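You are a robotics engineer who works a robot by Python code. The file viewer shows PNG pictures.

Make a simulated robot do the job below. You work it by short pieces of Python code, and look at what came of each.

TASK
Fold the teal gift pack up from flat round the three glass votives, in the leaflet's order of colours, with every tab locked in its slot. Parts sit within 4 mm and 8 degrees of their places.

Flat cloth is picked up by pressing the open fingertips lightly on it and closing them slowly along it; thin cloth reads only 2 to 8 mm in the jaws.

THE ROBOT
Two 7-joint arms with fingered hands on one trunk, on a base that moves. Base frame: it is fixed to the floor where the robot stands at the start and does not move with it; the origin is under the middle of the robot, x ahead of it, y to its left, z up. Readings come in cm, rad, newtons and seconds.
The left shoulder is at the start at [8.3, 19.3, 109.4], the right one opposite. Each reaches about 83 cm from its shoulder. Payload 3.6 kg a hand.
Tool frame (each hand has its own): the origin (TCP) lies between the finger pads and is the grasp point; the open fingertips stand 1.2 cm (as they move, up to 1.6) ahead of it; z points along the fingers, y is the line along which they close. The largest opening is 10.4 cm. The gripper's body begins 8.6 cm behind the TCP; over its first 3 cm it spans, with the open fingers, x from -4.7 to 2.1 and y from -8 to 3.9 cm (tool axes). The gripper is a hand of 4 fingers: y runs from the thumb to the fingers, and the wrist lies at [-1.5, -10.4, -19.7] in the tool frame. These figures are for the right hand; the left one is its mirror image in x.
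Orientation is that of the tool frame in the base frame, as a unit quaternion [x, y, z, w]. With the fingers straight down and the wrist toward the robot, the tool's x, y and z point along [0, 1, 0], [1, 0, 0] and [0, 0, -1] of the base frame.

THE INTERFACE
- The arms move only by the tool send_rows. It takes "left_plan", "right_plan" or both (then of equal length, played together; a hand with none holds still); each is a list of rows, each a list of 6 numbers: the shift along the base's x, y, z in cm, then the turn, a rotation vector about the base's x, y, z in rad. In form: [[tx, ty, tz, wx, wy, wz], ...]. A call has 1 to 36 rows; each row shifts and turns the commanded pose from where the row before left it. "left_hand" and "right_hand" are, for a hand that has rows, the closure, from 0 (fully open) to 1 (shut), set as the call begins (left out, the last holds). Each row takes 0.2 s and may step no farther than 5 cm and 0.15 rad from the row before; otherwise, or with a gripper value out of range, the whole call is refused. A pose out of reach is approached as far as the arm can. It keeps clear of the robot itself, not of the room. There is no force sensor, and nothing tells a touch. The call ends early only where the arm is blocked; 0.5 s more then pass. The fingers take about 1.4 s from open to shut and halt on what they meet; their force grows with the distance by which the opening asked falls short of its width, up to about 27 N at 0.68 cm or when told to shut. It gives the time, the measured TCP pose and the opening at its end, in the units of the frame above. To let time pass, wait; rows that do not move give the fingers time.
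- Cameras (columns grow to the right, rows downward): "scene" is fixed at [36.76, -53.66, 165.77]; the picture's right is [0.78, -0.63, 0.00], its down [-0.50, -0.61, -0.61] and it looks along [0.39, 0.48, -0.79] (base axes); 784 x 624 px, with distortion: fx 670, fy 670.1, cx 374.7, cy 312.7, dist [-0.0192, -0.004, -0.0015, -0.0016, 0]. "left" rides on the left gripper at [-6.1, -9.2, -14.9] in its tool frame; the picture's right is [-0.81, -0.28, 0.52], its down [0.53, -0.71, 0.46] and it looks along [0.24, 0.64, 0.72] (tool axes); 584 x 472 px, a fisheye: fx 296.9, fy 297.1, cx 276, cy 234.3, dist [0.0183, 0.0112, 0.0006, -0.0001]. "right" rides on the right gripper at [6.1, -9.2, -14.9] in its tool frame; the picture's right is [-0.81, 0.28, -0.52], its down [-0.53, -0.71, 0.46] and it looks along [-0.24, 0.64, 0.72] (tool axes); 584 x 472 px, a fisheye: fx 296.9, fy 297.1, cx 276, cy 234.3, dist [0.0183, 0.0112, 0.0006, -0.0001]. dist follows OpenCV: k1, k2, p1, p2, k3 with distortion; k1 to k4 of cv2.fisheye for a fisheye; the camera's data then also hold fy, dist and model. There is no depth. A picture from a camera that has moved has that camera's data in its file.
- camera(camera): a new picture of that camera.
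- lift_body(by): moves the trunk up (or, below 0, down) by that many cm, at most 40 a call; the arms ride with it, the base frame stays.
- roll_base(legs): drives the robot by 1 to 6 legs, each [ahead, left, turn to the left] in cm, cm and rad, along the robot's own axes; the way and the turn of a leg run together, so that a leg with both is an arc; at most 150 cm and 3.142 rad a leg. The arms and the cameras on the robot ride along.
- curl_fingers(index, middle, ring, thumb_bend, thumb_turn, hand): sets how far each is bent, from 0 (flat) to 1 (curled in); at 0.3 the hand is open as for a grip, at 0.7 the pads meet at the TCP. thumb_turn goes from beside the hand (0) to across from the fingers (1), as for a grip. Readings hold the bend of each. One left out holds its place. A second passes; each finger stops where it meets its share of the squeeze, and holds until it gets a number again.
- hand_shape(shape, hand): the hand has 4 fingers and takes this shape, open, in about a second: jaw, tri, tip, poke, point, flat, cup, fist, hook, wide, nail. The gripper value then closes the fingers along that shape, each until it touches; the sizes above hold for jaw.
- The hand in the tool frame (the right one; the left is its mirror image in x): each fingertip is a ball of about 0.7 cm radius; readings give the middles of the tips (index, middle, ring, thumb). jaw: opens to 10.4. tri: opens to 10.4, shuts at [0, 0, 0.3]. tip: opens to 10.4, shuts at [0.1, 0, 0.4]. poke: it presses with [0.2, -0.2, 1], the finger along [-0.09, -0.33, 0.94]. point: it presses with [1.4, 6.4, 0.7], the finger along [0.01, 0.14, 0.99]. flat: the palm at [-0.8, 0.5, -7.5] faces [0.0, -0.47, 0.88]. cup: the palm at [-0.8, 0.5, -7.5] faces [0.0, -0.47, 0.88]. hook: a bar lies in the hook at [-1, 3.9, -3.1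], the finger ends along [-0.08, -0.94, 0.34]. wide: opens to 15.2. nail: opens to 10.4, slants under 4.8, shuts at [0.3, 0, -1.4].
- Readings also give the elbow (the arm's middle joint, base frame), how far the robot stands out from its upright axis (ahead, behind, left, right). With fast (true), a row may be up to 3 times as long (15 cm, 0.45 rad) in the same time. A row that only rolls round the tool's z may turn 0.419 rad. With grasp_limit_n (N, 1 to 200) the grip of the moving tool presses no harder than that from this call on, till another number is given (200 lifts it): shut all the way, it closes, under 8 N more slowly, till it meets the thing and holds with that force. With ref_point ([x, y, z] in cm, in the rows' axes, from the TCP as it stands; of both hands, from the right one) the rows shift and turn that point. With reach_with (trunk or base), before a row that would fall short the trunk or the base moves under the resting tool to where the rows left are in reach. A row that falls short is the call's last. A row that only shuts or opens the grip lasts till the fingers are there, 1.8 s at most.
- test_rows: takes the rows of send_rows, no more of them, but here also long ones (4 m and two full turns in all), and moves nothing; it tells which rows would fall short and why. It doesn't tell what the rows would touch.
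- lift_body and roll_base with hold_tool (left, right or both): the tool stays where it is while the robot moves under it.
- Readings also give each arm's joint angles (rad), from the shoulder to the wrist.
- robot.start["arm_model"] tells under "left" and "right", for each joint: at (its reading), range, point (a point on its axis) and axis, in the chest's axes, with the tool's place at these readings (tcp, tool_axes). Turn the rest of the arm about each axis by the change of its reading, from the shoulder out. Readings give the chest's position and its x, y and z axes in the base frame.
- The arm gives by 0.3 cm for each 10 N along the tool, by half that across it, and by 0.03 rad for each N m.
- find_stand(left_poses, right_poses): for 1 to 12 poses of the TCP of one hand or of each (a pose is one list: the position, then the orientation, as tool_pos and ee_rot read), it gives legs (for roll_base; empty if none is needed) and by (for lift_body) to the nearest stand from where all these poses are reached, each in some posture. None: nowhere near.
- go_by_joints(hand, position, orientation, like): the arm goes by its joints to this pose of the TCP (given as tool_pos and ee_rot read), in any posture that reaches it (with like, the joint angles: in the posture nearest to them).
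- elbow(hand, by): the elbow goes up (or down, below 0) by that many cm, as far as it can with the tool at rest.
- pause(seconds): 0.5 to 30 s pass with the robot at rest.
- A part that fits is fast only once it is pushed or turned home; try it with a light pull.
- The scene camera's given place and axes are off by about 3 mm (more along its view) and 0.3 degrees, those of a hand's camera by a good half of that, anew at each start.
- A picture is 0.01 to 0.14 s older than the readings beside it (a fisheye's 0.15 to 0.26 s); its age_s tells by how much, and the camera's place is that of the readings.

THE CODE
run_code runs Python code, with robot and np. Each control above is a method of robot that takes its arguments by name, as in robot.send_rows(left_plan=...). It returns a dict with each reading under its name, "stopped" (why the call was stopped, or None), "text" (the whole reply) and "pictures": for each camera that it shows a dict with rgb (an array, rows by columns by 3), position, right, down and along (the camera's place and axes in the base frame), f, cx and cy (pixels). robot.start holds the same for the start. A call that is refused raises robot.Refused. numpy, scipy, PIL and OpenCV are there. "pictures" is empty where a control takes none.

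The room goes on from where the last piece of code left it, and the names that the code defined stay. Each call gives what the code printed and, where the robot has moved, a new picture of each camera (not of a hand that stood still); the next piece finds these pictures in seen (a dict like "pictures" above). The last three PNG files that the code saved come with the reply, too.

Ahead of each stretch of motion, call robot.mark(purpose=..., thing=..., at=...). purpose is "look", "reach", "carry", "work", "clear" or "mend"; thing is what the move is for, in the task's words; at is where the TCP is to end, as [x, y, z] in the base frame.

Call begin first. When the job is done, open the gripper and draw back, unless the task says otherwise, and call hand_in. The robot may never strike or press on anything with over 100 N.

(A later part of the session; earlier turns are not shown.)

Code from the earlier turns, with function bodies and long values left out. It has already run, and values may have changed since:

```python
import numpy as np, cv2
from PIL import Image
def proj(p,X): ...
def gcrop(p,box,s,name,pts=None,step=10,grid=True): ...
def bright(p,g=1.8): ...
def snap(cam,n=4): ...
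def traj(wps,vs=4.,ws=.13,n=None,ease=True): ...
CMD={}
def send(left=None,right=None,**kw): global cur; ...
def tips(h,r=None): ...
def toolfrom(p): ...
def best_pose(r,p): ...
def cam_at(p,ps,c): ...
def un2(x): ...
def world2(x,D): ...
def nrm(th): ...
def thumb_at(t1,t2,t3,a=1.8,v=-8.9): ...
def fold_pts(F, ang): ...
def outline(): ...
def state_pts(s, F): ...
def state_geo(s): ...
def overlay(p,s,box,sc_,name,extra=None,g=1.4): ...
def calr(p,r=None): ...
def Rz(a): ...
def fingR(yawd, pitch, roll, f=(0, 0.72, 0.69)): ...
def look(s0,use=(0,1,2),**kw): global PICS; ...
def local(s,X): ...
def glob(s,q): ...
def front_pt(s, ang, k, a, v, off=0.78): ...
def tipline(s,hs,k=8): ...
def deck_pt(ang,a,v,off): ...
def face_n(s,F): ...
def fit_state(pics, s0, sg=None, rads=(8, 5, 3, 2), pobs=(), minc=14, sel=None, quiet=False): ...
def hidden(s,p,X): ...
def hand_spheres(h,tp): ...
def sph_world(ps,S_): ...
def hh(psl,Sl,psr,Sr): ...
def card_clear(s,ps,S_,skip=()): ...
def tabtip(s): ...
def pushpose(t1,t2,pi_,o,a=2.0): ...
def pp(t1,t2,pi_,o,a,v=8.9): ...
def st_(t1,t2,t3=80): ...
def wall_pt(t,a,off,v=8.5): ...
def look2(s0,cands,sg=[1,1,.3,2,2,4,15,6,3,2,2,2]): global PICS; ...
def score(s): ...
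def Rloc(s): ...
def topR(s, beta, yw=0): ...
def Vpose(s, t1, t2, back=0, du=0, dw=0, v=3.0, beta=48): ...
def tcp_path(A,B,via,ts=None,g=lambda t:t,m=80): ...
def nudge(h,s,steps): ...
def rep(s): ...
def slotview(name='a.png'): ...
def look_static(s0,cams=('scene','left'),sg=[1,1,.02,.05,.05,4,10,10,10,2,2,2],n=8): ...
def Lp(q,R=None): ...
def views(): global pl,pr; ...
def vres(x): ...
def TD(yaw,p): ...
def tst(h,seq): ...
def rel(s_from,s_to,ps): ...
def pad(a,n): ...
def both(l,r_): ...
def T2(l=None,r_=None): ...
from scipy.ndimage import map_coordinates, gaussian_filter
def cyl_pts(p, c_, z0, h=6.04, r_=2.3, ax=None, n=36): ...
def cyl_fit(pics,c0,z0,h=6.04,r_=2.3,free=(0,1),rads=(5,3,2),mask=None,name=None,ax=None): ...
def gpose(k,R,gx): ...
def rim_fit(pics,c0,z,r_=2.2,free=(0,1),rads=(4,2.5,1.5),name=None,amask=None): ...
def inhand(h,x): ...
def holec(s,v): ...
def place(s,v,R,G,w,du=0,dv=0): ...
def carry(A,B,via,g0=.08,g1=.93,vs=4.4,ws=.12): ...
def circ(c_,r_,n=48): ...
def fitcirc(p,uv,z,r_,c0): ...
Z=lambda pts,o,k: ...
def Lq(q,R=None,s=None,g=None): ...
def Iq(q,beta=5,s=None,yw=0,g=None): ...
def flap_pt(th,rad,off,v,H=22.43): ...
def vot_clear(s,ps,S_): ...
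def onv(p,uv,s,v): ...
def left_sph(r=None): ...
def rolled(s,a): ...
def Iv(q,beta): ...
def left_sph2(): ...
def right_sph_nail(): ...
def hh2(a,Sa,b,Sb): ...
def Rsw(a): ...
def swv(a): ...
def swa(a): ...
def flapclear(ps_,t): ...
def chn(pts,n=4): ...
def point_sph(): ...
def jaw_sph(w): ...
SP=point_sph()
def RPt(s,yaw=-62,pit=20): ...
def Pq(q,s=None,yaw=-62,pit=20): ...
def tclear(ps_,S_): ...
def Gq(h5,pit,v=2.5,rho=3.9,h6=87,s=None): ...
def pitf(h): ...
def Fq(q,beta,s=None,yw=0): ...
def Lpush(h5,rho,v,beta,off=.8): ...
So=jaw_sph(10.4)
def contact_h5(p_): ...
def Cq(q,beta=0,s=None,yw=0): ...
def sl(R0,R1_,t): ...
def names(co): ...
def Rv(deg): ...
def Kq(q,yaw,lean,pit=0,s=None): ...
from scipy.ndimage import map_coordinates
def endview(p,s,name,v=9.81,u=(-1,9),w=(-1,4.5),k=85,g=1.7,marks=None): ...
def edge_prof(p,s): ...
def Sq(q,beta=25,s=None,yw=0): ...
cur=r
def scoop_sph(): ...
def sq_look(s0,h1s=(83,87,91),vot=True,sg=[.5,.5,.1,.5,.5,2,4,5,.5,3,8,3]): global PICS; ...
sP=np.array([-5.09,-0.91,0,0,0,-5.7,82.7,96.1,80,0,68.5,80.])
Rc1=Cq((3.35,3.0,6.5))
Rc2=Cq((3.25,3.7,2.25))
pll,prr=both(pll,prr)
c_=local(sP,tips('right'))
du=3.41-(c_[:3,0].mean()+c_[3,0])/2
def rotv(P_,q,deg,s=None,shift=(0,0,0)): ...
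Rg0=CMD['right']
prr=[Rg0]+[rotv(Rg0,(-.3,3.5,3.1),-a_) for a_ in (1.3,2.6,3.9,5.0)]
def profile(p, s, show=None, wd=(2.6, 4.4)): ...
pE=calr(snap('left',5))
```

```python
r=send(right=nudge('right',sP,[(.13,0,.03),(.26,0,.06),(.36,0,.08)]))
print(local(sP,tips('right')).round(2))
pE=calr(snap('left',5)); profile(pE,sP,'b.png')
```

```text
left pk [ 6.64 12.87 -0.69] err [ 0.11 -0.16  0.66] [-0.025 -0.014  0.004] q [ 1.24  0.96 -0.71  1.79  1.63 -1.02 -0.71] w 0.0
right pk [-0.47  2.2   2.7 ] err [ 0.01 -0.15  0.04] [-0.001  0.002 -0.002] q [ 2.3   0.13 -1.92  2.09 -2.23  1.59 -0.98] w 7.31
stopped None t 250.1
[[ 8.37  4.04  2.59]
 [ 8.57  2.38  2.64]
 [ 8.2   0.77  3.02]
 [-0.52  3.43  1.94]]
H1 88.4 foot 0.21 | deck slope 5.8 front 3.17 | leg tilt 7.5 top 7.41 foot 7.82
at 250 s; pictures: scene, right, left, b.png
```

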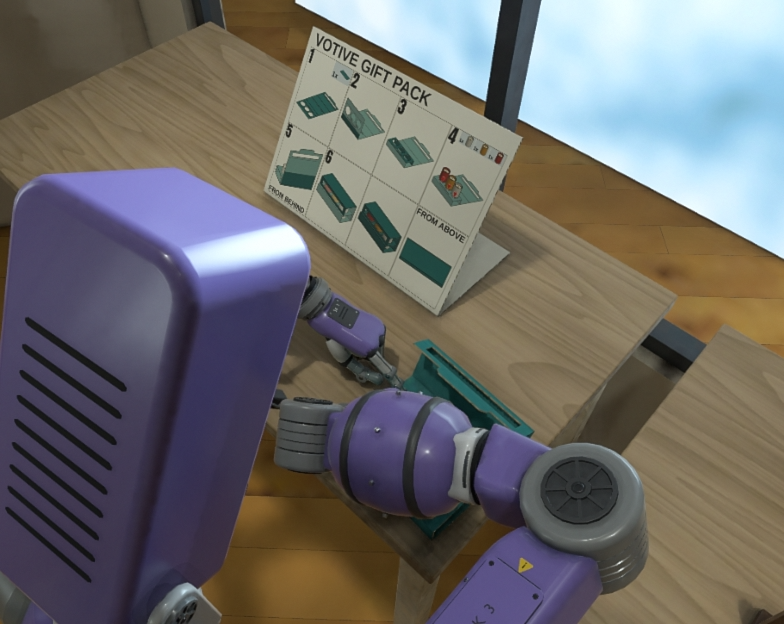

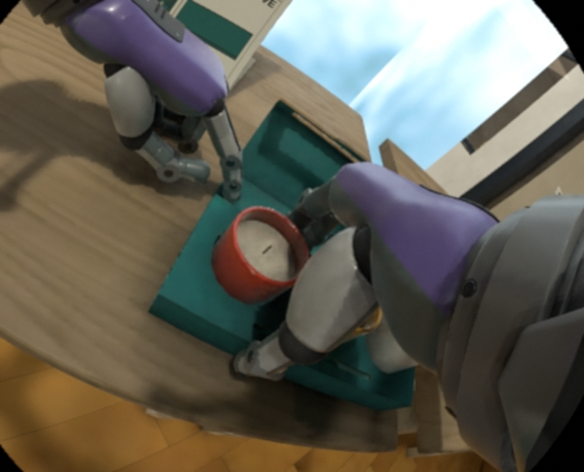

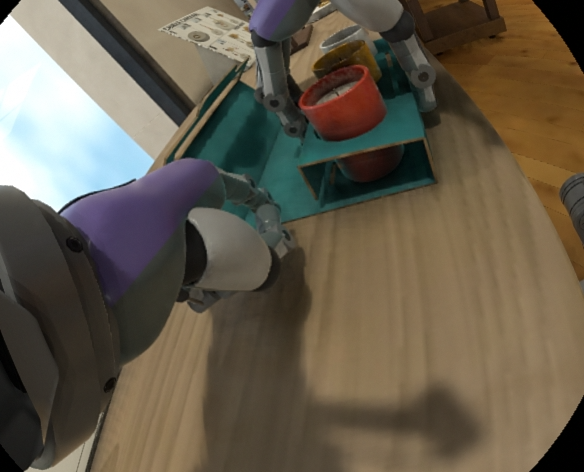

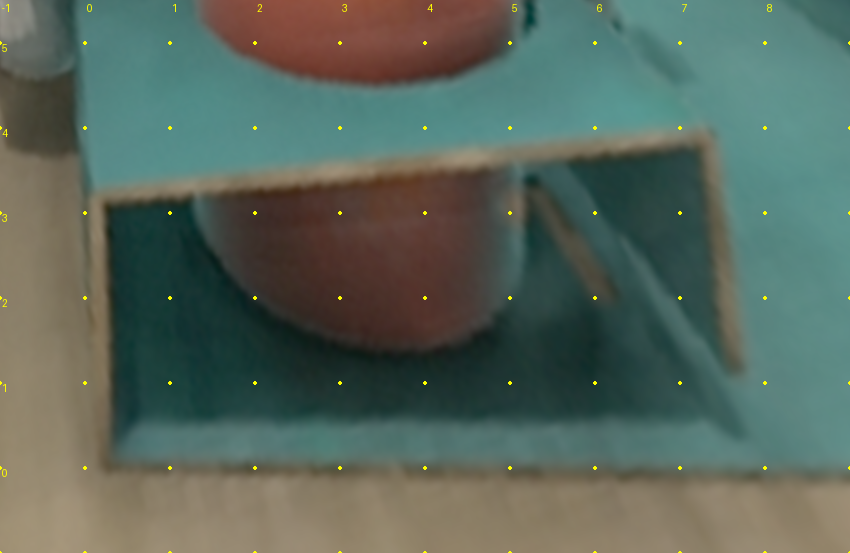

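```python
r=send(right=nudge('right',sP,[(.02,0,0),(.04,0,0)]),right_hand=0.373)
print(local(sP,tips('right')).round(2))
pE=calr(snap('left',5)); profile(pE,sP,'b.png')
```

```text
left pk [ 6.69 12.93 -0.71] err [ 0.15 -0.11  0.64] [-0.021 -0.013  0.006] q [ 1.24  0.96 -0.71  1.79  1.63 -1.02 -0.7 ] w 9.61
right pk [-0.42  2.2   2.64] err [ 0.02 -0.14 -0.02] [-0.003  0.004  0.003] q [ 2.3   0.13 -1.92  2.1  -2.23  1.59 -0.99] w 6.74
stopped None t 251.0
[[ 8.03  4.21  2.59]
 [ 8.29  2.43  2.56]
 [ 8.11  0.71  2.97]
 [-0.25  3.38  1.96]]
H1 89.8 foot 0.31 | deck slope 4.9 front 3.31 | leg tilt -12.5 top 7.29 foot 6.59
at 251 s; pictures: scene, right, left, b.png
```

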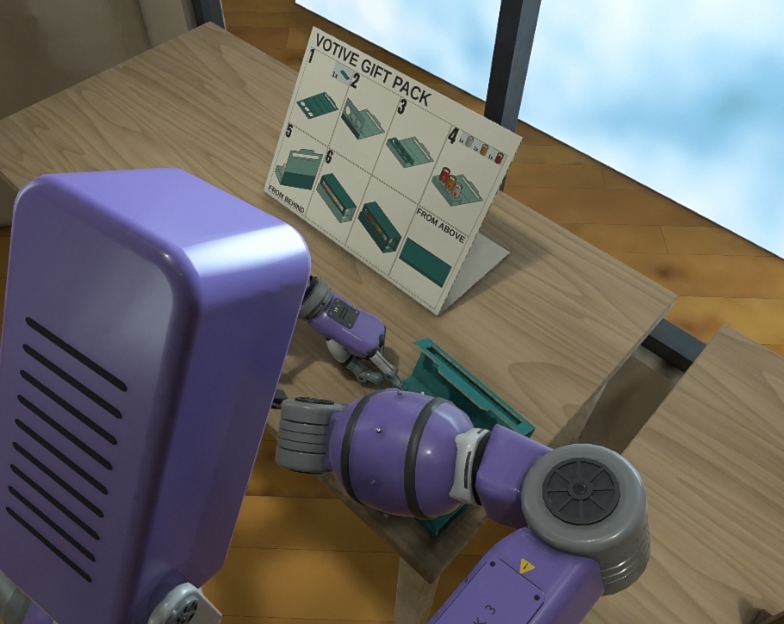

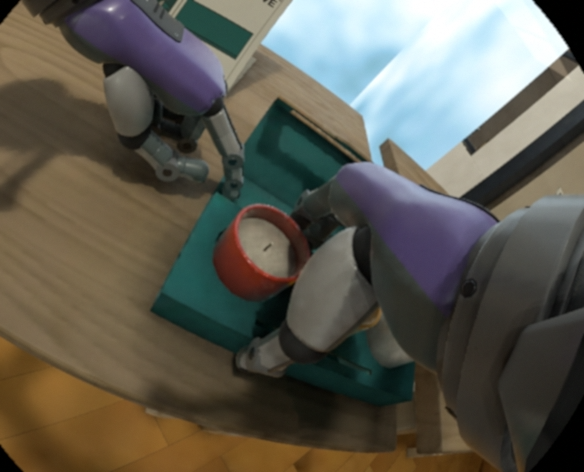

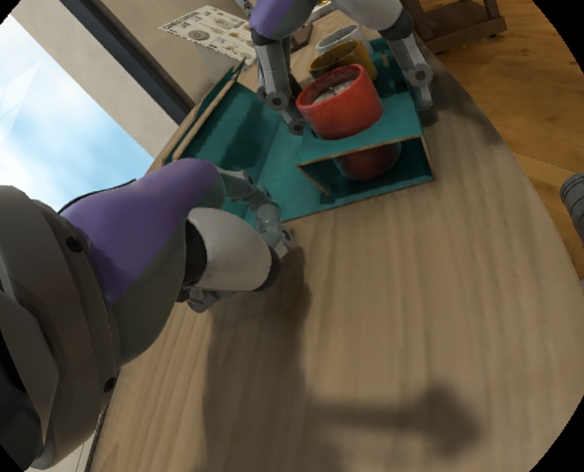

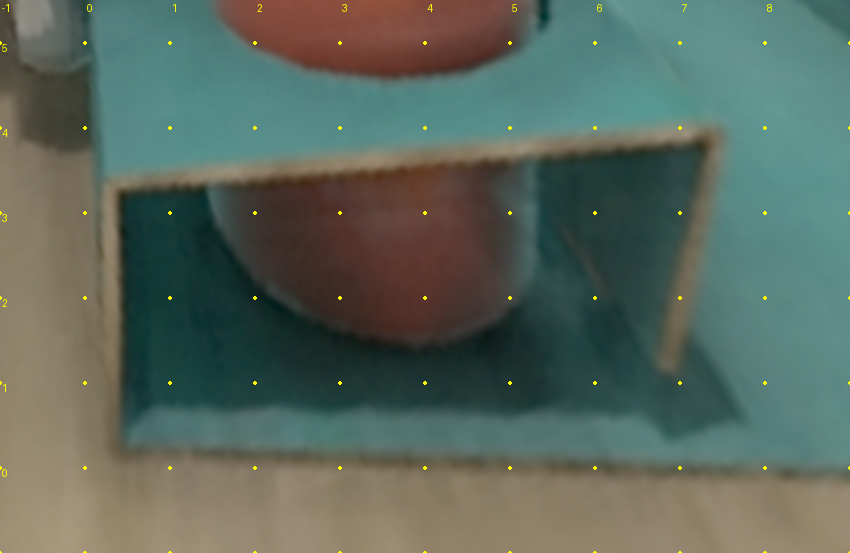

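```python
s_=sP.copy(); s_[:6]=[-4.6,-1.3,0,0,0,-3.5]; s_[6:9]=[90,84,106]
PICS=[calr(snap(c_,4)) for c_ in('scene','left','right')]
sQ=fit_state(PICS,s_,sg=[.5,.5,.05,.3,.3,2,4,5,5,1,4,3])
sQ=fit_state(PICS,sQ,sg=[.5,.5,.05,.3,.3,2,4,5,5,1,4,3])
profile(PICS[1],sQ,'b.png'); print(local(sQ,tips('right')).round(2),cur['right_bend'],cur['right_fingertips'])
overlay(PICS[1],sQ,(250,20,470,240),4,'a.png')
```

```text
[73, 98, 69] med 0.26 pos [-4.45 -1.27  0.05] rot [-0.1  0.3 -3.6] H [ 90.5  82.4 108.8   0.3  68.5  80. ]
[73, 98, 69] med 0.27 pos [-4.46 -1.27  0.06] rot [-0.1  0.4 -3.6] H [ 90.5  82.4 108.9   0.5  68.3  80.1]
H1 88.9 foot 0.05 | deck slope 6.8 front 3.09 | leg tilt -11.8 top 7.00 foot 6.34
[[ 7.52  4.22  2.59]
 [ 7.71  2.44  2.56]
 [ 7.46  0.72  2.97]
 [-0.79  3.7   1.9 ]] [0.47, 0.46, 0.46, 0.43, 1.0] [[0.64, 3.68, 0.36], [-1.14, 3.93, 0.41], [-2.86, 3.78, -0.01], [-0.16, -4.63, 0.3]]
at 251 s; pictures: b.png, a.png
```

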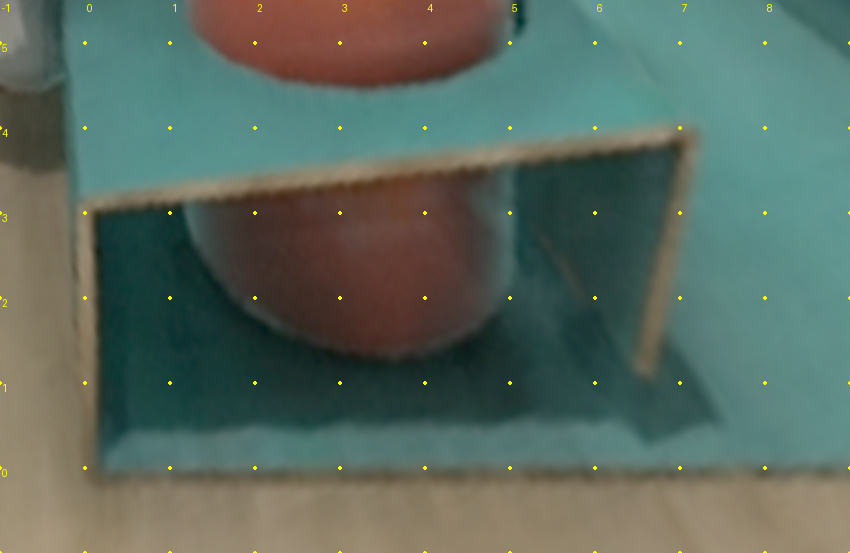

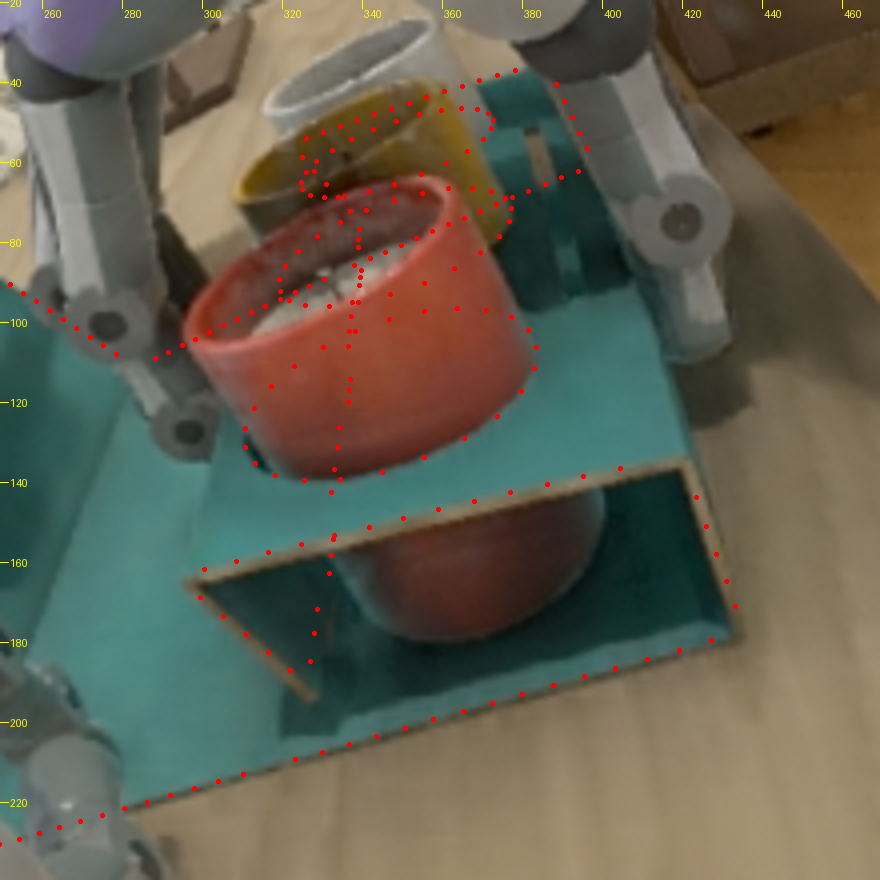

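```python
sP=np.array([-4.45,-1.27,0,0,0,-3.6,89.5,83.5,107,0,68.5,80.])
Rg0=CMD['right']
prr=[Rg0]+[rotv(Rg0,(-.79,3.7,1.9),a_) for a_ in (1.7,3.4,5.0,6.5)]
r=send(right=prr)
print(local(sP,tips('right')).round(2),cur['right_bend'])
pE=calr(snap('left',5)); profile(pE,sP,'b.png')
```

```text
left pk [ 6.71 12.97 -0.66] err [ 0.17 -0.07  0.69] [-0.021 -0.013  0.008] q [ 1.24  0.96 -0.71  1.79  1.63 -1.02 -0.7 ] w 0.0
right pk [-0.5   2.18  2.26] err [-0.12 -0.16  0.12] [-0.001 -0.001  0.002] q [ 2.29  0.17 -1.89  2.05 -2.14  1.52 -1.08] w 6.62
stopped None t 252.4
[[ 7.41  4.2   1.8 ]
 [ 7.44  2.46  1.83]
 [ 7.4   0.7   2.19]
 [-0.83  3.76  2.07]] [0.48, 0.46, 0.46, 0.43, 1.0]
H1 91.5 foot 0.06 | deck slope 0.2 front 3.28 | leg tilt -16.5 top 7.38 foot 6.46
at 252 s; pictures: scene, right, left, b.png
```

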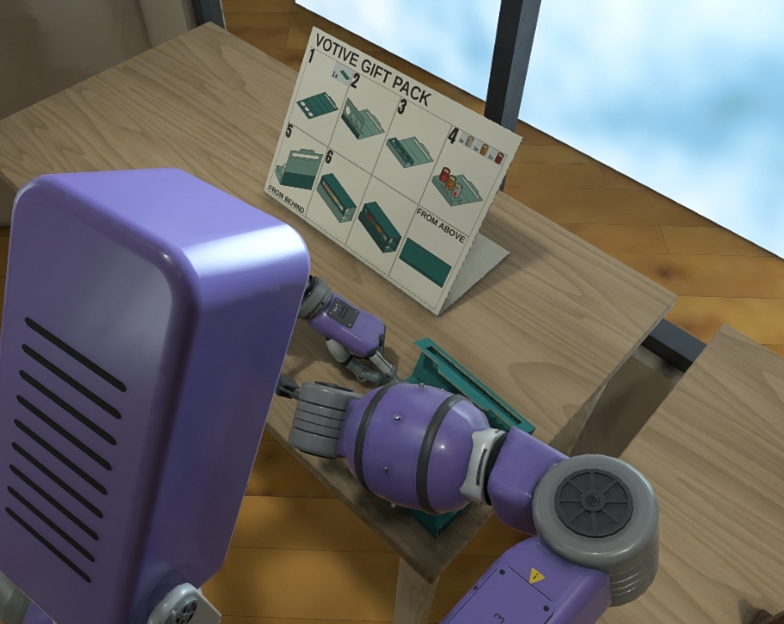

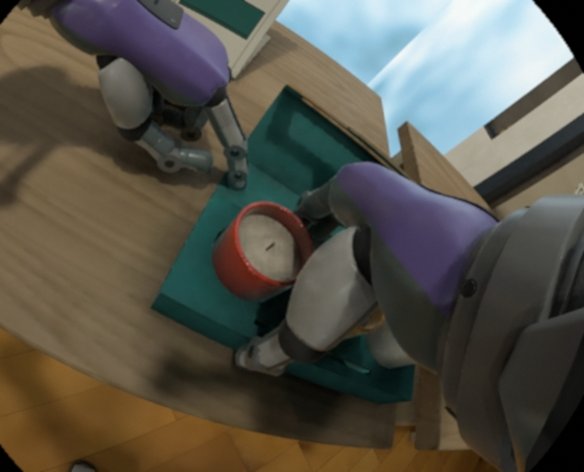

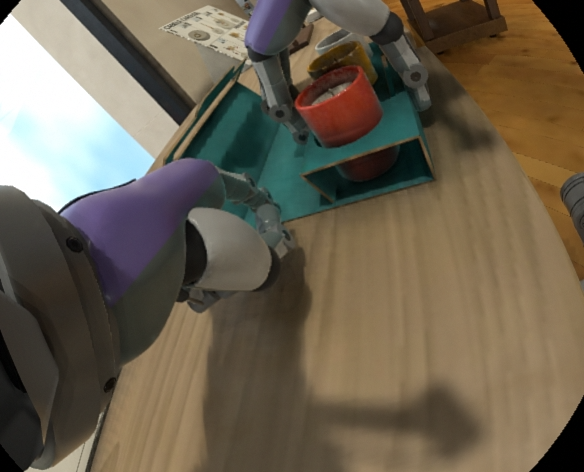

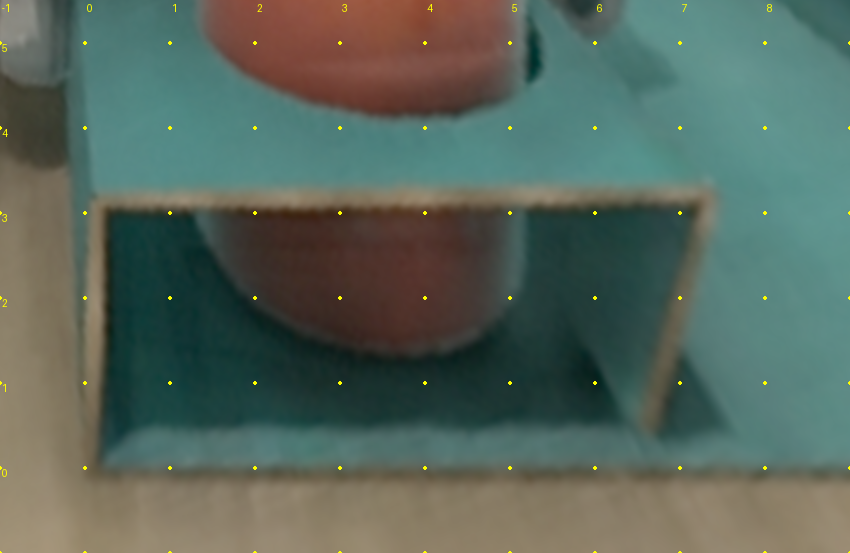

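```python
print(cur['right_fingertips'])
r=robot.curl_fingers(index=.452,middle=.437,ring=.437,hand='right'); cur=r
print(local(sP,tips('right')).round(2),cur['right_bend'],cur['right_fingertips'])
pE=calr(snap('left',5)); profile(pE,sP,'b.png')
```

```text
[[0.64, 3.68, 0.36], [-1.1, 3.77, 0.34], [-2.86, 3.78, -0.01], [-0.09, -4.55, 0.31]]
[[ 8.11  3.93  1.64]
 [ 8.22  2.34  1.7 ]
 [ 8.18  0.73  2.12]
 [-0.75  3.59  2.11]] [0.45, 0.43, 0.43, 0.41, 1.0] [[0.49, 3.98, 0.46], [-1.1, 4.16, 0.4], [-2.71, 4.17, -0.01], [-0.21, -4.86, 0.17]]
H1 91.5 foot 0.03 | deck slope 0.8 front 3.26 | leg tilt -6.7 top 7.35 foot 6.97
at 254 s; pictures: scene, right, left, b.png
```

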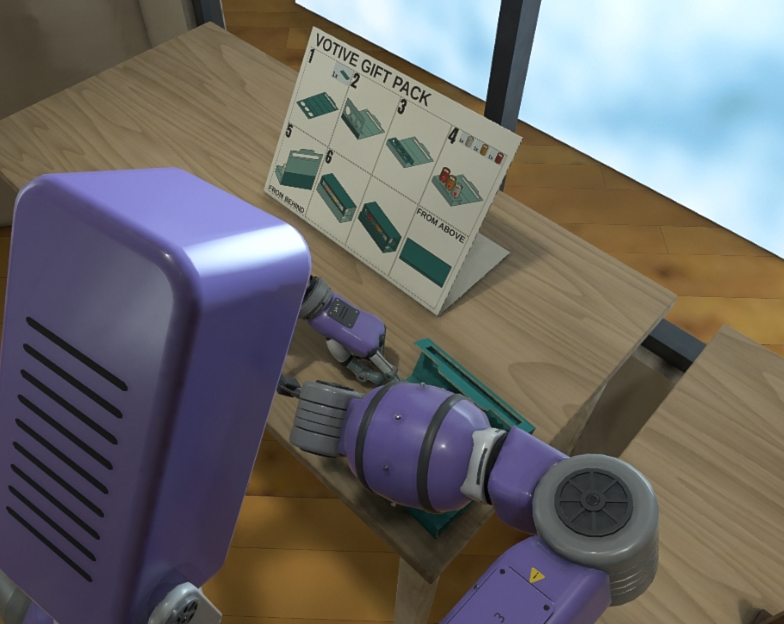

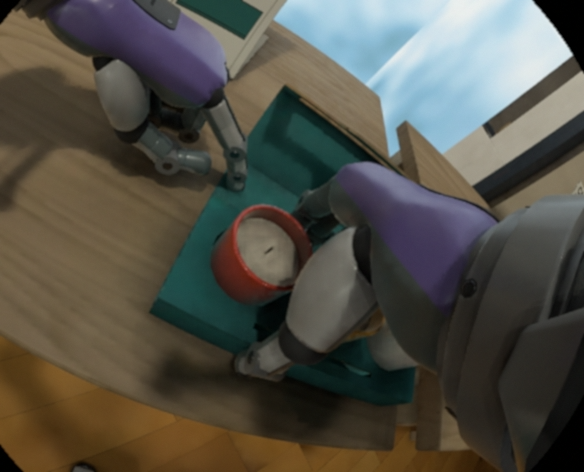

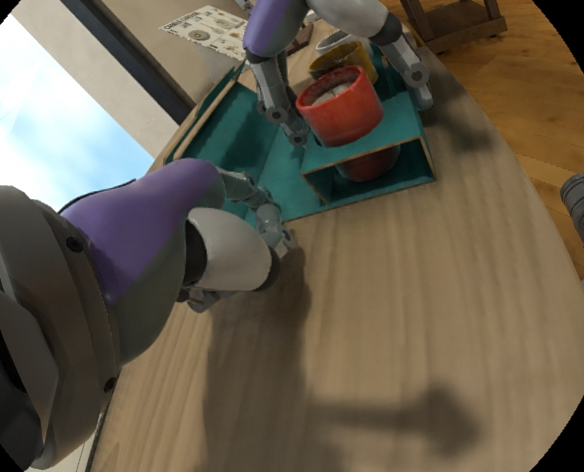

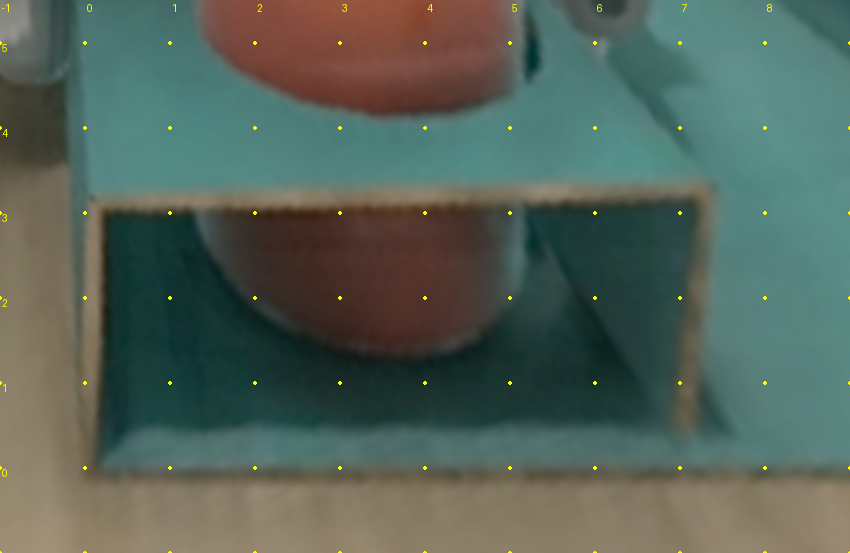

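```python
Ra0=CMD['right']; Ra1=Cq((3.75,3.6,10.5)); Ra2=Cq((7.5,3.5,15.0),8)
prr=[Ra0,Ra0,Ra0]+traj([Ra0,Ra1,Ra2],vs=2.6,ws=.12)
s_=sP.copy(); s_[6:9]=[91.5,88,94]
print([card_clear(s_,b,So)[0] for b in prr],min(hh2(b,So,CMD['left'],SP)[0] for b in prr))
robot.mark(purpose='clear',thing='tray of the gift pack',at=Ra2[0].round(1).tolist())
r=send(right=prr,right_hand=0.0)
sP=s_
sQ=sq_look(sP,h1s=(88,91),sg=[.5,.5,.05,.3,.3,2,4,5,5,2,4,3])
profile(PICS[1],sQ,'b.png')
```

```text
[0.9, 0.9, 0.9, 0.9, 1.3, 2.2, 2.5, 3.0, 3.2, 3.1, 3.5, 3.7] 3.6
left pk [ 6.7  12.96 -0.68] err [ 0.17 -0.08  0.67] [-0.023 -0.014  0.006] q [ 1.24  0.96 -0.71  1.79  1.63 -1.03 -0.7 ] w 9.59
right pk [ 3.35  1.81 14.99] err [ 0.1   0.05 -0.01] [-0.003 -0.002 -0.   ] q [ 2.48  0.26 -1.66  1.85 -1.76  1.53 -1.48] w 9.71
stopped None t 260.9
score 261 pos [-4.46 -1.27 -0.02] rot [ 0.   0.1 -3.4] H [89.6 82.5 95.8  0.4 68.4 79.9]
[ 64.56 -20.28  88.05   2.2 ] [22] med 0.1
    [4.21 6.14 6.02]
[ 64.9  -26.38  88.05   2.2 ] [32] med 0.14
    [4.17 0.03 6.03]
[ 65.22 -32.5   88.05   2.2 ] [48] med 0.29
    [ 4.08 -6.09  6.03]
H1 87.8 foot 0.04 | deck slope 7.2 front 3.09 | leg tilt 15.7 top 7.35 foot 8.22
at 263 s; pictures: scene, right, b.png
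```

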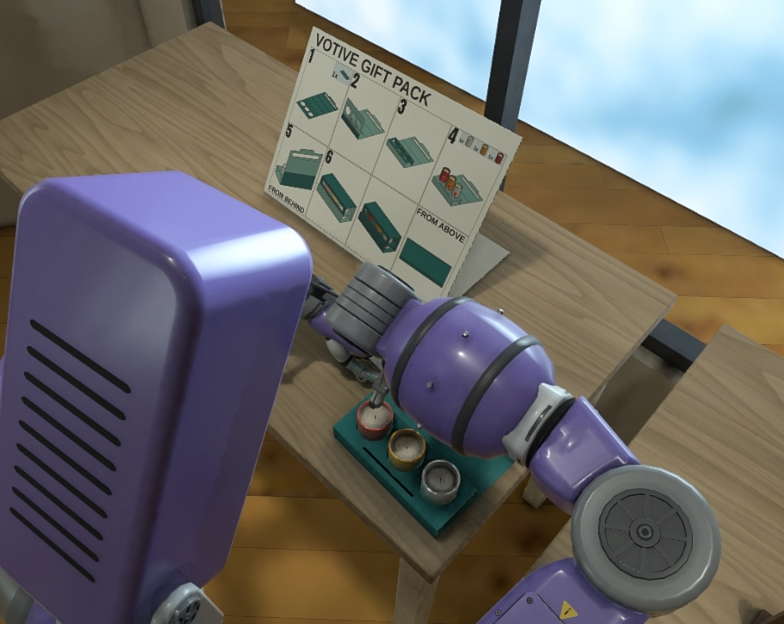

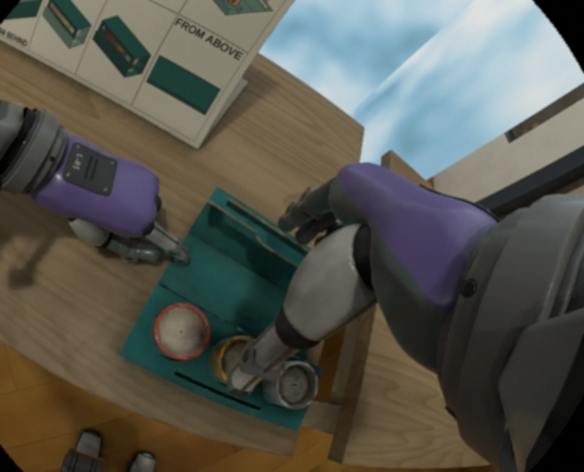

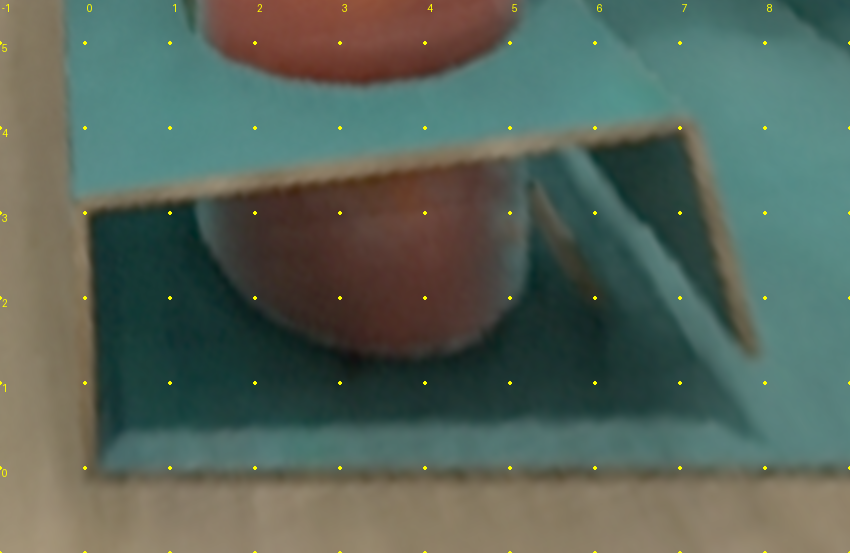

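```python
sP=np.array([-4.46,-1.27,0,0,0,-3.5,88.5,84.3,80,0,68.5,80.])
def vot_clear(s,ps,S_):
    X,rr=sph_world(ps,S_); q=local(s,X); out=99
    for v_ in (-6.05,0,6.1):
        d=np.hypot(np.maximum(np.hypot(q[:,0]-4.17,q[:,1]-v_)-2.35,0),np.maximum(q[:,2]-6.05,0))-rr; out=min(out,d.min())
    return round(float(out),1)
Ld=[CMD['left'],Pq((11.7,9.2,1.6),pit=10),Pq((9.6,10.2,4.6),yaw=-66,pit=18),Pq((6.9,9.5,5.9),yaw=-72,pit=29),Pq((6.25,9.2,5.2),yaw=-72,pit=31)]
pll=traj(Ld,vs=1.4,ws=.07)
Rd=traj([CMD['right'],Cq((4.0,2.0,11.0)),Cq((3.75,2.0,6.5))],vs=2.2,ws=.1,n=len(pll)-1)
print(len(pll),[card_clear(sP,a,SP)[0] for a in pll],[vot_clear(sP,a,SP) for a in pll],[card_clear(sP,b,So)[0] for b in Rd],min(hh2(b,So,a,SP)[0] for a,b in zip(pll,Rd)))
T2(pll,Rd)
robot.mark(purpose='mend',thing='inner wall tabs of the gift pack',at=Cq((3.6,2,1.9))[0].round(1).tolist())
r=send(left=pll,right=Rd)
print(local(sP,tips('left'))[0].round(2),local(sP,tips('right')).round(2))
pE=calr(snap('left',5)); endview(pE,sP,'b.png',w=(-1,5.5))
```

```text
11 [-0.6, -0.2, 1.0, 2.4, 2.2, 1.6, 1.1, 1.0, 1.1, 0.8, 0.6] [4.6, 4.7, 4.9, 4.6, 4.1, 3.5, 2.9, 2.2, 1.3, 0.8, 0.6] [3.7, 3.5, 3.3, 3.2, 3.2, 3.1, 2.9, 2.7, 2.5, 2.5, 2.5] 6.0
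every row is in reach
left pk [ 2.38 13.07  2.05] err [0.02 0.06 0.01] [ 0.003  0.002 -0.001] q [ 0.93  1.04 -0.44  1.83  2.1  -0.98 -1.17] w 0.0
right pk [-0.37  0.4   6.42] err [ 0.23 -0.1  -0.08] [ 0.003  0.003 -0.003] q [ 2.38  0.26 -1.82  2.14 -2.08  1.54 -1.14] w 9.71
stopped None t 267.4
[6.29 9.18 5.27] [[ 9.77  2.47  6.09]
 [ 9.88  0.79  5.99]
 [ 9.88 -0.93  6.34]
 [-2.02  1.91  6.31]]
at 268 s; pictures: scene, right, left, b.png
```

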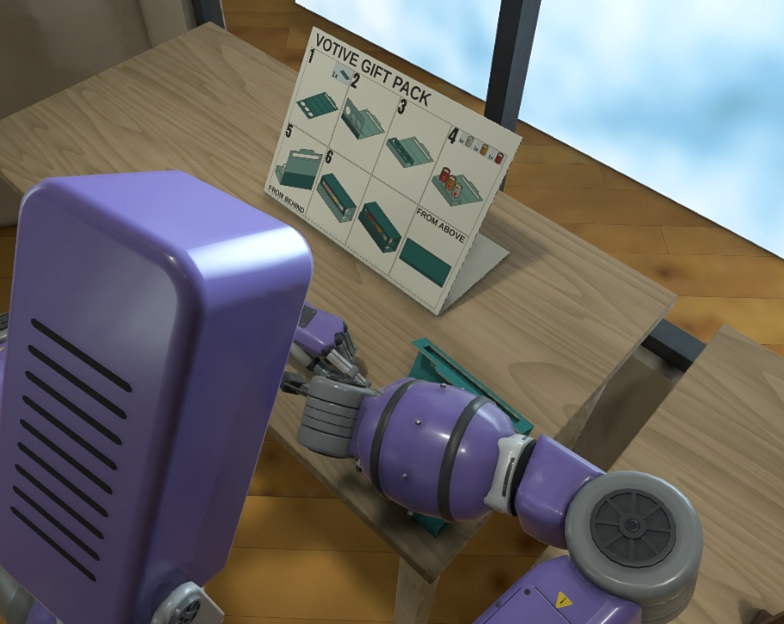

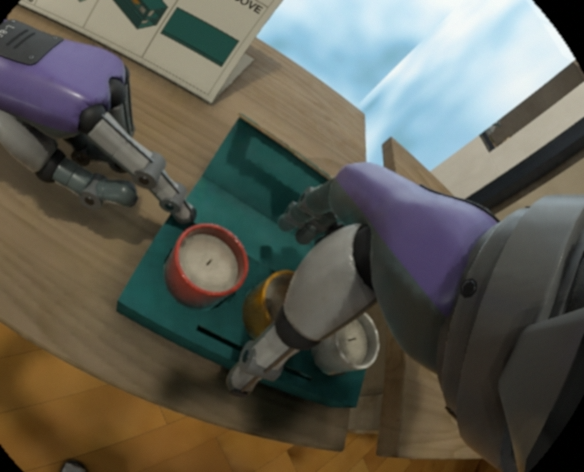

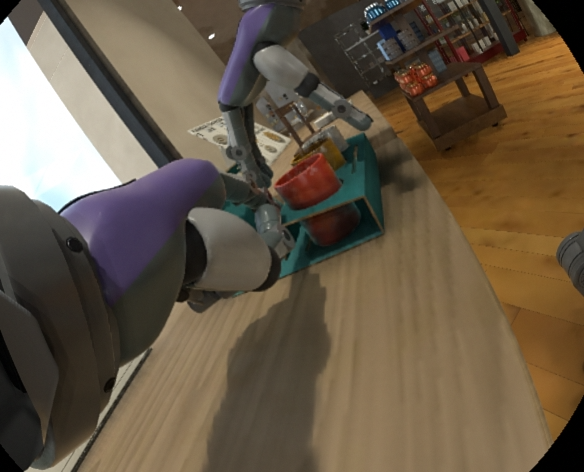

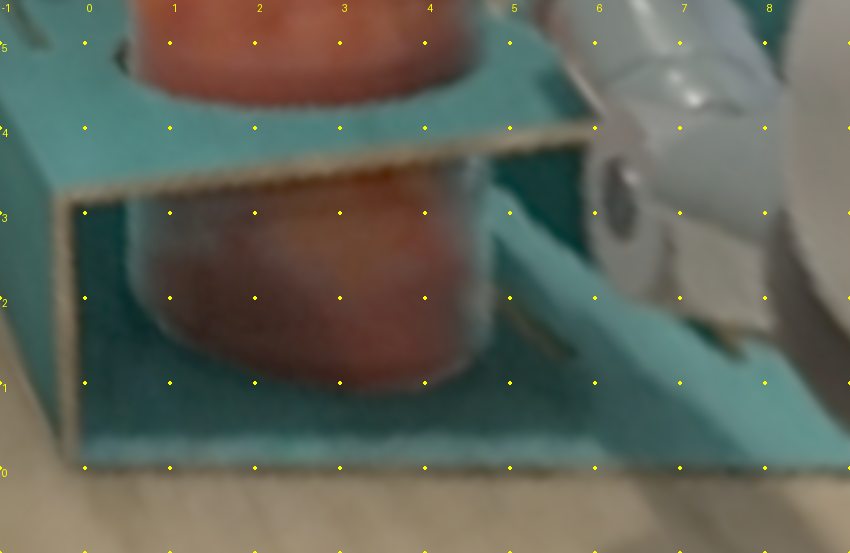

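```python
pll=[CMD['left']]+[Pq(q,yaw=-72,pit=31) for q in ((6.1,9.2,4.85),(6.15,9.2,4.45),(6.22,9.2,4.05),(6.28,9.2,3.75),(6.3,9.2,3.6))]
prr=traj([CMD['right'],Cq((3.45,2.1,1.95))],n=5)
r=send(left=pll,right=prr)
print(local(sP,tips('left'))[0].round(2),local(sP,tips('right')).round(2))
s_=sP.copy(); s_[7]=90
PICS=[calr(snap(c_,4)) for c_ in('scene','left','right')]
sQ=fit_state(PICS,s_,sg=[.3,.3,.05,.3,.3,1,4,5,.5,1,4,3])
pE=PICS[1]; profile(pE,sP,'b.png')
```

```text
left pk [ 2.37 12.83  0.51] err [-0.04 -0.18  0.07] [-0.001  0.     0.002] q [ 0.92  1.02 -0.46  1.8   2.11 -0.96 -1.21] w 0.0
right pk [-0.58  0.35  2.18] err [ 0.31 -0.27  0.23] [ 0.003  0.    -0.003] q [ 2.3   0.23 -1.9   2.13 -2.19  1.52 -1.08] w 9.71
stopped None t 271.5
[6.29 8.9  3.94] [[ 9.57  2.41  1.86]
 [ 9.67  0.73  1.77]
 [ 9.68 -0.99  2.11]
 [-2.22  1.85  2.05]]
[78, 57, 65] med 0.26 pos [-4.57 -1.26 -0.04] rot [-0.1 -0.  -2.6] H [92.3 86.2 80.   0.5 67.7 80.5]
H1 94.0 foot -0.36 | deck slope -15.9 front 4.91 | leg tilt 28.2 top 7.56 foot 9.13
at 274 s; pictures: scene, right, left, b.png
```

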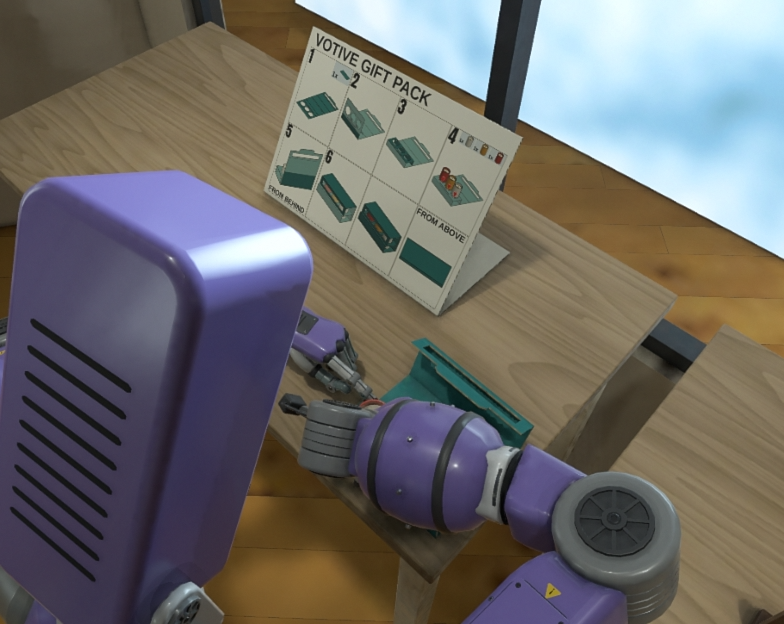

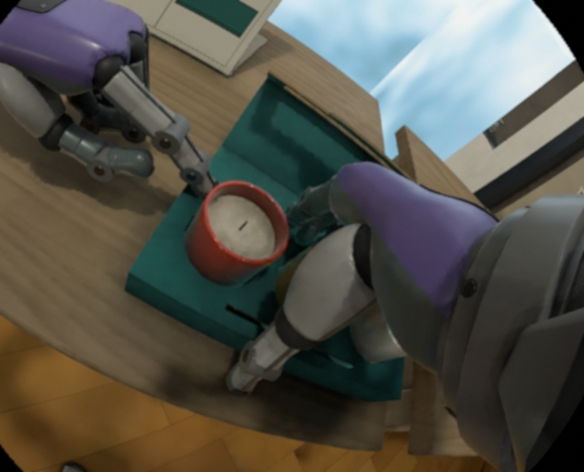

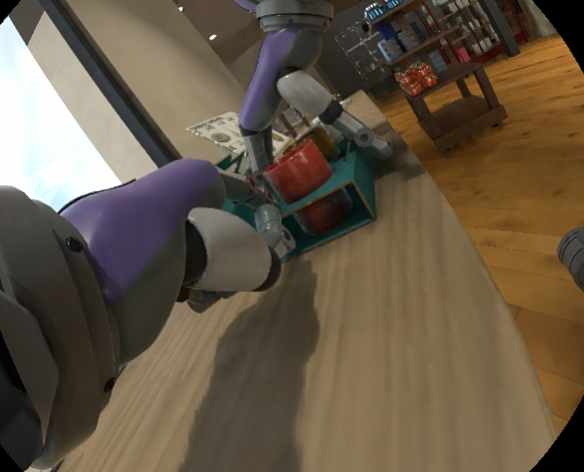

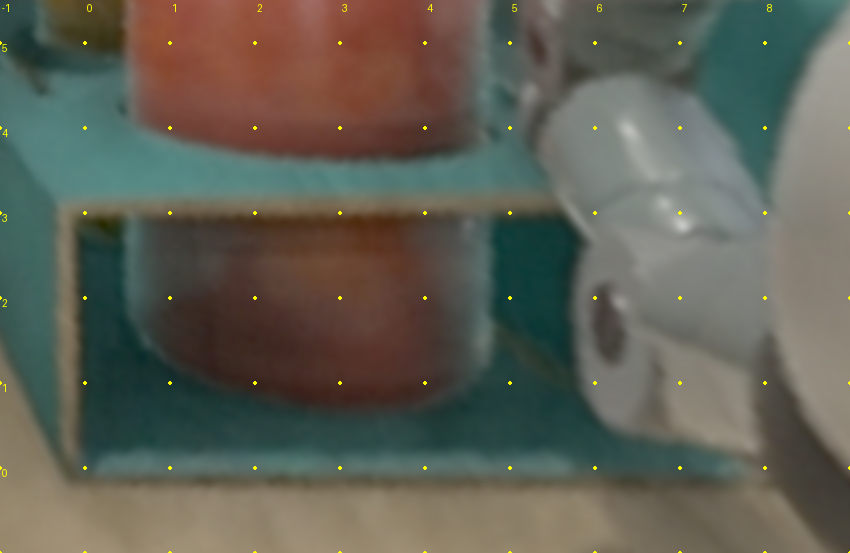

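```python
def baseview(p,s,name,u=(5.5,9),v=(3.5,10.2),k=110,w=0.0,gain=3.0):
    uu=np.arange(u[0],u[1],1/k); vv=np.arange(v[0],v[1],1/k); Uu,Vv=np.meshgrid(uu,vv)
    uv=proj(p,glob(s,np.c_[Uu.ravel(),Vv.ravel(),np.full(Uu.size,w)])); im=p['rgb'].astype(float)*gain
    o=np.stack([map_coordinates(im[...,c],[uv[:,1],uv[:,0]],order=3) for c in range(3)],-1).reshape(*Uu.shape,3).clip(0,255).astype(np.uint8)
    I=Image.fromarray(o); from PIL import ImageDraw; d=ImageDraw.Draw(I)
    for a in np.arange(6,9,.5):
        for b in range(4,11): x_,y_=(a-u[0])*k,(b-v[0])*k; d.ellipse([x_-1.5,y_-1.5,x_+1.5,y_+1.5],fill='yellow')
        d.text(((a-u[0])*k+2,2),str(a),fill='yellow')
    if name: I.save(name)
    return I
pB0=calr(snap('left',8))
r=send(right=nudge('right',sP,[(-.05,0,-.1),(-.1,0,-.15),(-.1,0,-.15),(-.1,0,-.15),(-.1,0,-.15)]),right_hand=0.30,grasp_limit_n=15)
print(local(sP,tips('left'))[0].round(2),local(sP,tips('right')).round(2),cur['right_fingertips'])
pB1=calr(snap('left',8)); endview(pB1,sP,'b.png',w=(-1,5.5))
s_=sP.copy(); s_[0]-=.2; s_[2]-=.06
I0=baseview(pB0,s_,None); I1=baseview(pB1,s_,None); I=Image.new('RGB',(I0.width*2+10,I0.height)); I.paste(I0,(0,0)); I.paste(I1,(I0.width+10,0)); I.save('a.png')
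```

```text
left pk [ 2.41 12.89  0.74] err [ 0.01 -0.11  0.3 ] [-0.006 -0.     0.004] q [ 0.92  1.02 -0.46  1.8   2.11 -0.97 -1.21] w 0.0
right pk [-0.96  0.37  1.8 ] err [ 0.03 -0.25  0.  ] [ 0.003  0.    -0.003] q [ 2.3   0.23 -1.9   2.13 -2.2   1.52 -1.08] w 8.32
stopped None t 278.3
[6.35 9.06 4.07] [[ 7.59  2.39  1.27]
 [ 7.68  0.67  1.37]
 [ 7.77 -1.01  1.84]
 [-1.11  1.86  1.37]] [[0.55, 4.19, 0.53], [-1.17, 4.29, 0.43], [-2.85, 4.38, -0.05], [-0.01, -4.51, 0.43]]
at 278 s; pictures: scene, right, left, b.png, a.png
```

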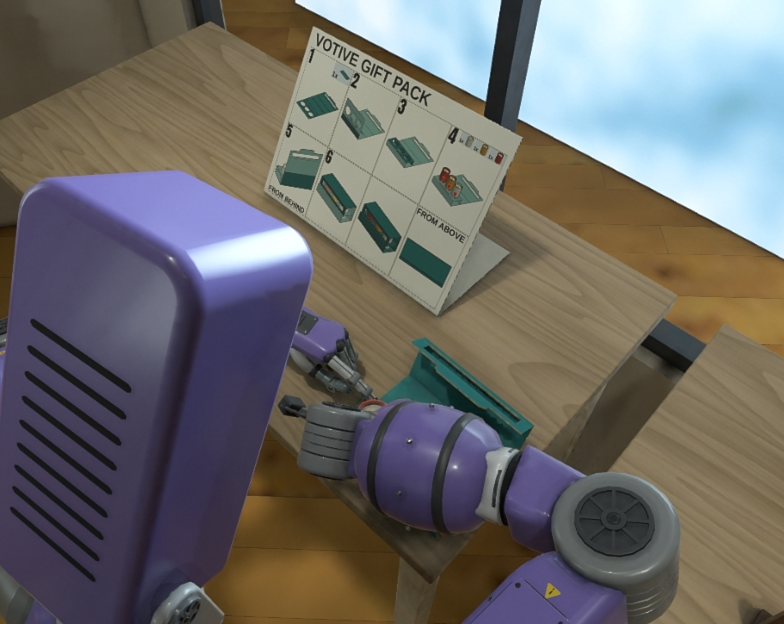

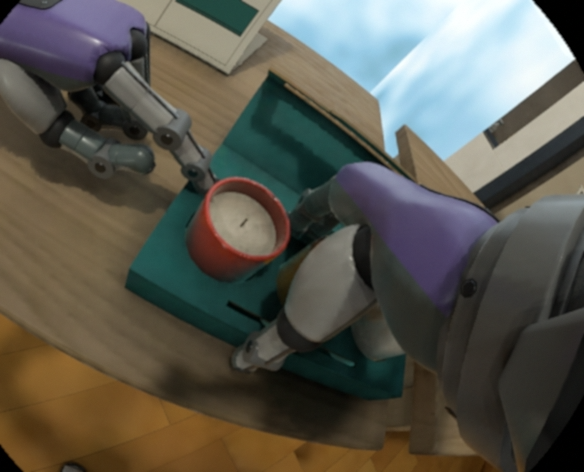

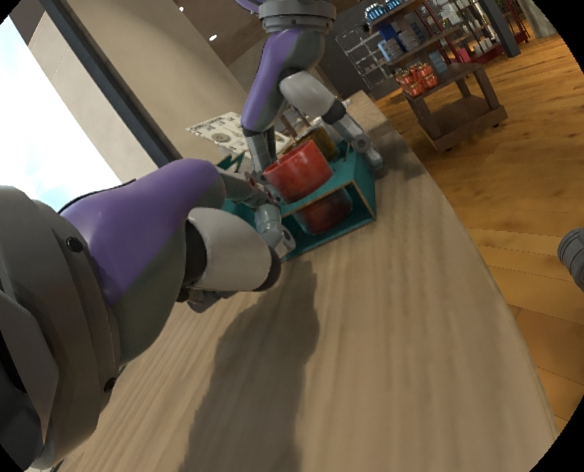

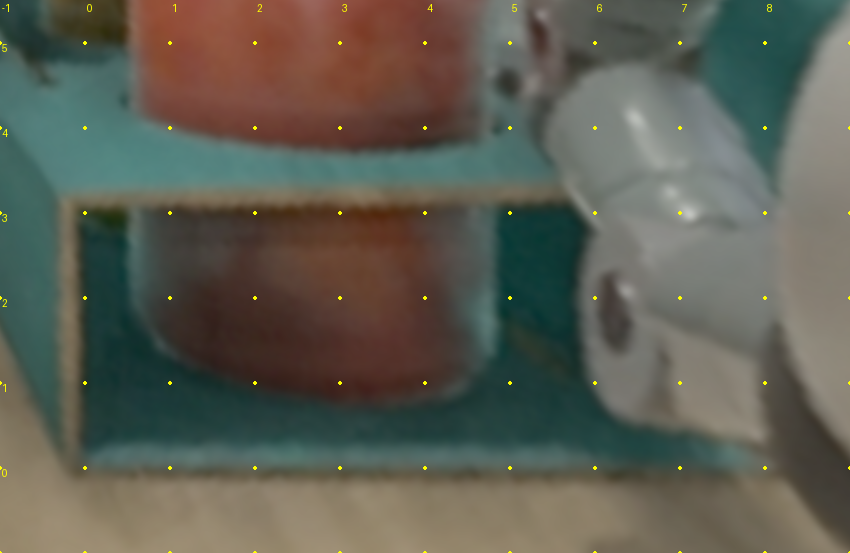

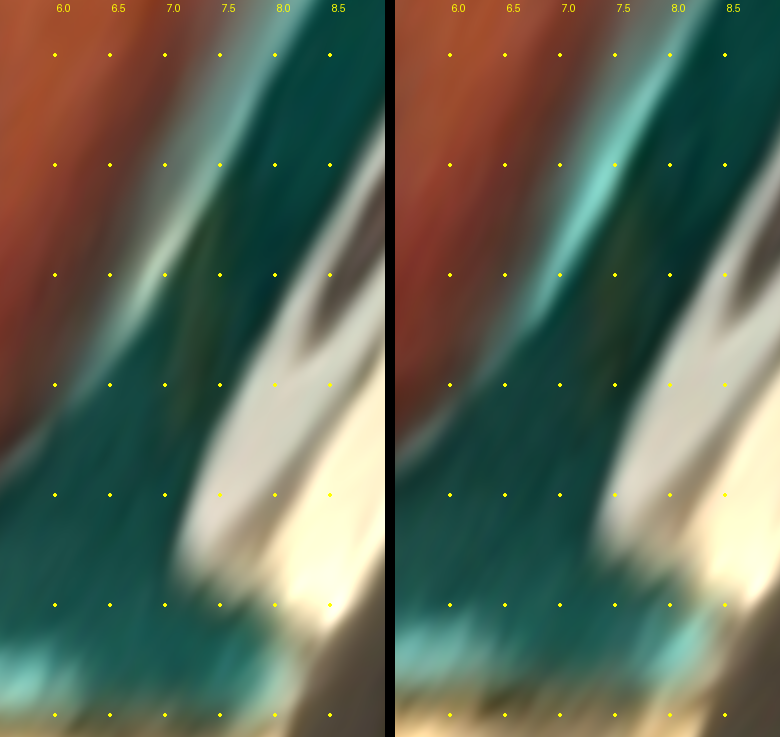

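```python
pB2=calr(snap('left',20))
ims=[]
for p_ in (pB0,pB2):
    q_=dict(p_); q_['rgb']=np.clip(p_['rgb'].astype(float)*3.5,0,255).astype(np.uint8); gcrop(q_,(275,205,320,265),11,'t.png',step=10); ims.append(Image.open('t.png').copy())
I=Image.new('RGB',(ims[0].width*2+10,ims[0].height)); I.paste(ims[0],(0,0)); I.paste(ims[1],(ims[0].width+10,0)); I.save('a.png')
gcrop(bright(pB2,1.5),(225,120,325,220),9,'b.png',step=10)
pR=calr(snap('right',8)); s_=sP.copy(); s_[:6]=[-4.57,-1.26,0,0,0,-2.6]; s_[6:9]=[90,89.3,90]
overlay(pR,s_,(200,150,340,290),6.5,'c.png',extra=tips('right'),g=1.7)
print(cur['right_bend'],cur['right_shape'],cur['right_gripper_width'])
```

```text
[0.42, 0.42, 0.42, 0.35, 0.99] jaw 8.32
at 278 s; pictures: a.png, b.png, c.png
```

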